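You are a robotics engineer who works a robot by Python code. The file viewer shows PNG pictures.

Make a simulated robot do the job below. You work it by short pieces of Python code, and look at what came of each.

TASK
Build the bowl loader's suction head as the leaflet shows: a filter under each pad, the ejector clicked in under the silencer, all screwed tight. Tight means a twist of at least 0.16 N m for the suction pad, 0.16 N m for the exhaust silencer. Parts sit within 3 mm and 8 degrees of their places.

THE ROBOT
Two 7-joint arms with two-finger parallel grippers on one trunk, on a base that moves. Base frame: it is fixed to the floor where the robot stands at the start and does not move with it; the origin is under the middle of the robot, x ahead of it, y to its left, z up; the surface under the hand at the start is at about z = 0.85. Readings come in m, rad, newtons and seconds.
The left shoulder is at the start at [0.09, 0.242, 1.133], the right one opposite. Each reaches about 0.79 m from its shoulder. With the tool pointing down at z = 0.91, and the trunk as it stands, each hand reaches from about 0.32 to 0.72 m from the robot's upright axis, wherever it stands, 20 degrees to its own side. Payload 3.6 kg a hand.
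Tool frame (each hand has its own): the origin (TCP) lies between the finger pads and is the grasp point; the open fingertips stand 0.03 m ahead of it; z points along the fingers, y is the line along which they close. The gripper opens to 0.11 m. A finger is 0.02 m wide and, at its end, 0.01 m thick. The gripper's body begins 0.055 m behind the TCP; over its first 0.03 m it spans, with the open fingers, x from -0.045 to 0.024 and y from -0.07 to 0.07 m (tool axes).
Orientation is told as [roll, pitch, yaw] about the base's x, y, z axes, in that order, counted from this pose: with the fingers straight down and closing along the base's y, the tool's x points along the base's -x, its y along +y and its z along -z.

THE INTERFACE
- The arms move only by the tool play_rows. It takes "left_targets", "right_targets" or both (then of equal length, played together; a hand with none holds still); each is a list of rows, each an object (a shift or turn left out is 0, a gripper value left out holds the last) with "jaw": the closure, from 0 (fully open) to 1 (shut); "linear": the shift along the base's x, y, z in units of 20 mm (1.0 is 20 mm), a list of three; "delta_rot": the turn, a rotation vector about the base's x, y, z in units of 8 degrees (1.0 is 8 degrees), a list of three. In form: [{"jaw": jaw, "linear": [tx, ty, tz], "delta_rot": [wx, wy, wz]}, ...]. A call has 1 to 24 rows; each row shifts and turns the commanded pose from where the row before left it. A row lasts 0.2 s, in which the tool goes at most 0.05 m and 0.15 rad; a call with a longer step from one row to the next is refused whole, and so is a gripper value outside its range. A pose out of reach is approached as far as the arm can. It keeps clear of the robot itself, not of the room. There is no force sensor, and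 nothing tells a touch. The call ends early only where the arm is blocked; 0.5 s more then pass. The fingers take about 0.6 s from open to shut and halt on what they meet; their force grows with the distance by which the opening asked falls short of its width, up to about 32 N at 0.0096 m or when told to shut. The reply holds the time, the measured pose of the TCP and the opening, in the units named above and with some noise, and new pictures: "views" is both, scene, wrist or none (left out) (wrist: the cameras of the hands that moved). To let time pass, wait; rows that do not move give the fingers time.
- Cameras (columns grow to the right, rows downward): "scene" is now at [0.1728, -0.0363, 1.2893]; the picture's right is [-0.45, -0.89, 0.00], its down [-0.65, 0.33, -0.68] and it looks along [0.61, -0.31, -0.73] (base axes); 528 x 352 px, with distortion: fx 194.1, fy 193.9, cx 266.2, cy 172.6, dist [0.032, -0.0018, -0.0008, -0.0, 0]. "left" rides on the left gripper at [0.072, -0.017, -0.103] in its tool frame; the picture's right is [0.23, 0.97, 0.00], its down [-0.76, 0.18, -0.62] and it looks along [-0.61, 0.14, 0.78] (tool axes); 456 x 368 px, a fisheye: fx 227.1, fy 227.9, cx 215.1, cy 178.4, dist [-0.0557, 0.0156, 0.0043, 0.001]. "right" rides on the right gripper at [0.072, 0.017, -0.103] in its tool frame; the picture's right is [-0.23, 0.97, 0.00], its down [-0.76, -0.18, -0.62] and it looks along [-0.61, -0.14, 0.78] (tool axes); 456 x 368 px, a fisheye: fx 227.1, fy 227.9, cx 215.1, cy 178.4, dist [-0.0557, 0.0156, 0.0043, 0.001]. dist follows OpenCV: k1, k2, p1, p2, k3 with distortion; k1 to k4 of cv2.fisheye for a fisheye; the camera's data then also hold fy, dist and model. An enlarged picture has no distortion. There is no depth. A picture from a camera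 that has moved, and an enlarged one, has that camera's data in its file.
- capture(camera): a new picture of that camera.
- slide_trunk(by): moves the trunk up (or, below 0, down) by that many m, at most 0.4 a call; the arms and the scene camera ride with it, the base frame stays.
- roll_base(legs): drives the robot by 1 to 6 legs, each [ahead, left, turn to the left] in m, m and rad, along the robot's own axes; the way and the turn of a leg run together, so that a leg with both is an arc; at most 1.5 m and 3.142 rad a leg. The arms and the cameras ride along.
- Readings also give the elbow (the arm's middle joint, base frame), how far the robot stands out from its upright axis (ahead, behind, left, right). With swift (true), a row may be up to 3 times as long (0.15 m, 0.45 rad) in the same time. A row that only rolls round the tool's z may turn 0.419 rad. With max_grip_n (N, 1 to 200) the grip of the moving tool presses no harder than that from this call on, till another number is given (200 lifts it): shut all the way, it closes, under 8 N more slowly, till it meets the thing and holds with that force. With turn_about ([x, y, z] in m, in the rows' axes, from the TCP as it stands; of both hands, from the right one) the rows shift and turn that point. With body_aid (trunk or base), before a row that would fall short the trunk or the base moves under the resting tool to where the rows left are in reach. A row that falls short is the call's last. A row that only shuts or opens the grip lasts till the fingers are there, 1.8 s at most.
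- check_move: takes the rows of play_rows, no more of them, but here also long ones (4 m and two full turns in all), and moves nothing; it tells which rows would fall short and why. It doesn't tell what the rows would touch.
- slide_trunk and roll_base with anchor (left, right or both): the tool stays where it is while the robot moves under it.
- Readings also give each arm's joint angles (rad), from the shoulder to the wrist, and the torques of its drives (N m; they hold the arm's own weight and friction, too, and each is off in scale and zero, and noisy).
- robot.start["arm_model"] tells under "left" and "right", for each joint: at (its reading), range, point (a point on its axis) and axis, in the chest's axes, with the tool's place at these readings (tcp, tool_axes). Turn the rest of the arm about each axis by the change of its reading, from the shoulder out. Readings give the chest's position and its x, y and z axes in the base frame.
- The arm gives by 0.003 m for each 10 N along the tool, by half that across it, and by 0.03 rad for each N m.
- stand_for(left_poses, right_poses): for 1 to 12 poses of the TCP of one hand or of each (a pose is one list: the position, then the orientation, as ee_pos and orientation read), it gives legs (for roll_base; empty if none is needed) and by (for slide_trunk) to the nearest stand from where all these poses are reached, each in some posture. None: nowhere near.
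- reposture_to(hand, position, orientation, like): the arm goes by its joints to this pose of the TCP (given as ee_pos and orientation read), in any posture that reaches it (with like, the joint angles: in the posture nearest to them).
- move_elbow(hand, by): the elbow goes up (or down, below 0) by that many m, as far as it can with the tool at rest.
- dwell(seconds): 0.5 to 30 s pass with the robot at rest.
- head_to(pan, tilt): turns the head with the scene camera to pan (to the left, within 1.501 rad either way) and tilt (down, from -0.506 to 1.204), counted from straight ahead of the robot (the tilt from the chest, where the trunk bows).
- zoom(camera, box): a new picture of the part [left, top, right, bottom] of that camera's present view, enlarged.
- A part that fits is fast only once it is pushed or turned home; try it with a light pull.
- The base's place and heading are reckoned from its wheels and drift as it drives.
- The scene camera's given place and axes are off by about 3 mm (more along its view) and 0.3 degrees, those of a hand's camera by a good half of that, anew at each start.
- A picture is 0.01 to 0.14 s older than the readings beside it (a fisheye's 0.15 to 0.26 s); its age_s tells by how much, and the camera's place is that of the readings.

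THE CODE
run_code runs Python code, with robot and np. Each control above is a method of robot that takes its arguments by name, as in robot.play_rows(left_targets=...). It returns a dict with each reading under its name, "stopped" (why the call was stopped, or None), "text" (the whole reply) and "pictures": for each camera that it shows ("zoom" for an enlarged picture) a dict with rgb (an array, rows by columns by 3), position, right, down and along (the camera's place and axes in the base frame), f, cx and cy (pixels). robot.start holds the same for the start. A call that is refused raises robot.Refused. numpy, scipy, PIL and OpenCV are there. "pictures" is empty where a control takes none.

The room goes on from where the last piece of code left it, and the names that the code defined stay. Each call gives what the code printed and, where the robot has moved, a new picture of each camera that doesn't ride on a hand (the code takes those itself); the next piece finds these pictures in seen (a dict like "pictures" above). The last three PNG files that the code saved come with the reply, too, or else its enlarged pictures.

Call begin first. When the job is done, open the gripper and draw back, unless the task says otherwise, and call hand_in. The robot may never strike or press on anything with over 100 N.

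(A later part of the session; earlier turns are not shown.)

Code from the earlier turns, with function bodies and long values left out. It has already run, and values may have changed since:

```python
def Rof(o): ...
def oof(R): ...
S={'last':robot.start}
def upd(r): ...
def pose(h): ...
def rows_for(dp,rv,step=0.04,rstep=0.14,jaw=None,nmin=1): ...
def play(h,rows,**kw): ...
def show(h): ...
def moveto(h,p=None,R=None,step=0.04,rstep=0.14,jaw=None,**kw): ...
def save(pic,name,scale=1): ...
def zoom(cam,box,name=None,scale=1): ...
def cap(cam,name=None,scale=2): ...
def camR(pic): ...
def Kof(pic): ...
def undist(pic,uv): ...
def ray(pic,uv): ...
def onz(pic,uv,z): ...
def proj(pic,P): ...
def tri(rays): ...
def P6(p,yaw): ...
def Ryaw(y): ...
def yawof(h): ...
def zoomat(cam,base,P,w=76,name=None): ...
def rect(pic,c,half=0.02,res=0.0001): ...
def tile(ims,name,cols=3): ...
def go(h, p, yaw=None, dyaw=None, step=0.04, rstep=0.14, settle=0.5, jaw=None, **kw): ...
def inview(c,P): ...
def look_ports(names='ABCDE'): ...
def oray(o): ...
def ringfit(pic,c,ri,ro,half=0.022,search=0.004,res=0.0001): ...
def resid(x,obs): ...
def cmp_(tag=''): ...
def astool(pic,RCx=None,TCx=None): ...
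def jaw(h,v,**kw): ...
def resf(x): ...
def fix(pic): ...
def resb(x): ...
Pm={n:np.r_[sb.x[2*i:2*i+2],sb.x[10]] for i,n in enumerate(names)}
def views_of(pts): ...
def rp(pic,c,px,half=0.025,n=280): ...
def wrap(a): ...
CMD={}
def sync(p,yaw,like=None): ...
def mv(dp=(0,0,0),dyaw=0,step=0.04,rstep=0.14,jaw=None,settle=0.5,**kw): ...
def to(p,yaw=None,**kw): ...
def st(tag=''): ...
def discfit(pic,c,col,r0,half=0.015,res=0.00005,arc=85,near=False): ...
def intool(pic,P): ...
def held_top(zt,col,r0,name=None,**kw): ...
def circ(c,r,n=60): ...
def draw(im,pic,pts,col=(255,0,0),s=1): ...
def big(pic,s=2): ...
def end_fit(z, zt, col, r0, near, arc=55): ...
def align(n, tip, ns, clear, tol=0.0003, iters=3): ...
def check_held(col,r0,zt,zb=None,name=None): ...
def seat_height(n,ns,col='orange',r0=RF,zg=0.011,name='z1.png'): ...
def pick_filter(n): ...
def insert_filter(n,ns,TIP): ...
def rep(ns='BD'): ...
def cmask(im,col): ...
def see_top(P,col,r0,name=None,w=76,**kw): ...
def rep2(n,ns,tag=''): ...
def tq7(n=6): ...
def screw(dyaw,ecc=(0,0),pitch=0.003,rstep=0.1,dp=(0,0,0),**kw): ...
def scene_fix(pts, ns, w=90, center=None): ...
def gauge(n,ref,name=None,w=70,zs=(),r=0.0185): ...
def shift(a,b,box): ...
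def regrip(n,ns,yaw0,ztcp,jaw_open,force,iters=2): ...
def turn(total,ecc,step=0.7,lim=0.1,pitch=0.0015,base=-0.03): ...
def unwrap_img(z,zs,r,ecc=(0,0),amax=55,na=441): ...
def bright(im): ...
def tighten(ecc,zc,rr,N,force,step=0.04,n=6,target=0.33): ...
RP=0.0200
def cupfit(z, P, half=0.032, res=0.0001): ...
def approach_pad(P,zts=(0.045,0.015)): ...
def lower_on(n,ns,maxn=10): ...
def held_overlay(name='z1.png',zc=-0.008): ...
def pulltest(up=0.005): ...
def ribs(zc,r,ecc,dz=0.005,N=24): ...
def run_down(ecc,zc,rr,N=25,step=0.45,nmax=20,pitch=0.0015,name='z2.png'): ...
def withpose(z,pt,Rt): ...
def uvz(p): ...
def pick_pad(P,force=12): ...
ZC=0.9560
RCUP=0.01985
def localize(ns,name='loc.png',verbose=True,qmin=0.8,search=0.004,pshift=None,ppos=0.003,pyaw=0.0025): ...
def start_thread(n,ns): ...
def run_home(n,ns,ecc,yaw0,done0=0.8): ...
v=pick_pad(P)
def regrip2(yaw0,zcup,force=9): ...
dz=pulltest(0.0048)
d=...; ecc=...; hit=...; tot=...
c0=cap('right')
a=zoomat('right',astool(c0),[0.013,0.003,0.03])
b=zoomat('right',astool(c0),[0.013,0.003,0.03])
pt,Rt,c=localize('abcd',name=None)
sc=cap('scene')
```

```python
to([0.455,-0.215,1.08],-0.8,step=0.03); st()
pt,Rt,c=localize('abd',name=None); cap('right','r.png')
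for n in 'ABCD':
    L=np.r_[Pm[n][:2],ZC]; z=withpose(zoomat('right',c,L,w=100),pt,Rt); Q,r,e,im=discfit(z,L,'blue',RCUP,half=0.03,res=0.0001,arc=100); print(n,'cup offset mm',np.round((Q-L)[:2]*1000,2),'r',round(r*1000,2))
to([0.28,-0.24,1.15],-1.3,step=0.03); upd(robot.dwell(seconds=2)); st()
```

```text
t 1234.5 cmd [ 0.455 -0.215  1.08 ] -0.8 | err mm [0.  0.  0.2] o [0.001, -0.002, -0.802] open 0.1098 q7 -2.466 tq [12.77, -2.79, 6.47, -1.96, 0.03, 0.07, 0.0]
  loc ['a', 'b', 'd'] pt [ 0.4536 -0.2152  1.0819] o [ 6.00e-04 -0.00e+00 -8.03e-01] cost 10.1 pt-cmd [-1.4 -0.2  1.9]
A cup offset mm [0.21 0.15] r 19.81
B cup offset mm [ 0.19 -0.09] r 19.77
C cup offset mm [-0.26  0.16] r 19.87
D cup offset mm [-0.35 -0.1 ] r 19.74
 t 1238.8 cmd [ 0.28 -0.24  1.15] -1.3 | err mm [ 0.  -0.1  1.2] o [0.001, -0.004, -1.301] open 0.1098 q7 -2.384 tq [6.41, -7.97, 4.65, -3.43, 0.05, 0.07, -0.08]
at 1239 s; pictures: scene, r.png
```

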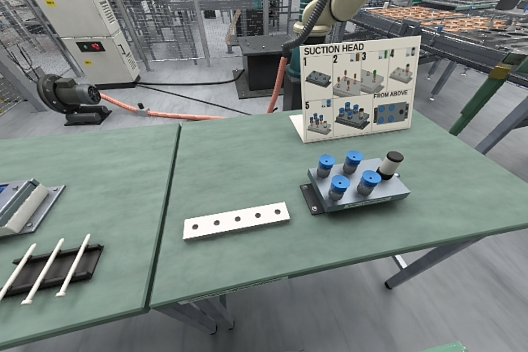

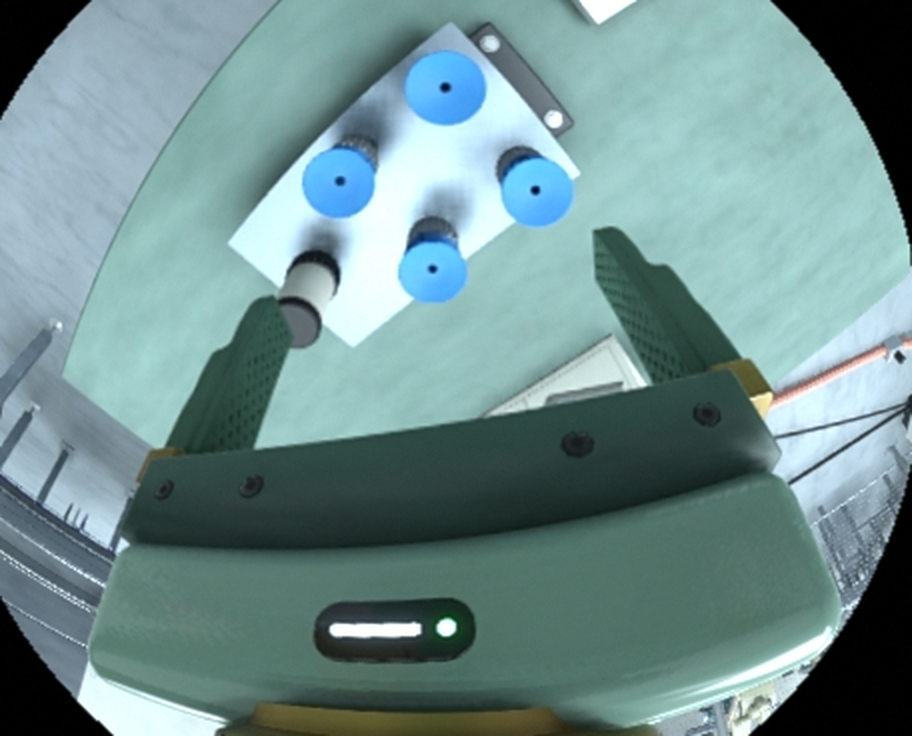

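Request:
hand_in()

```text
Handed in.
```

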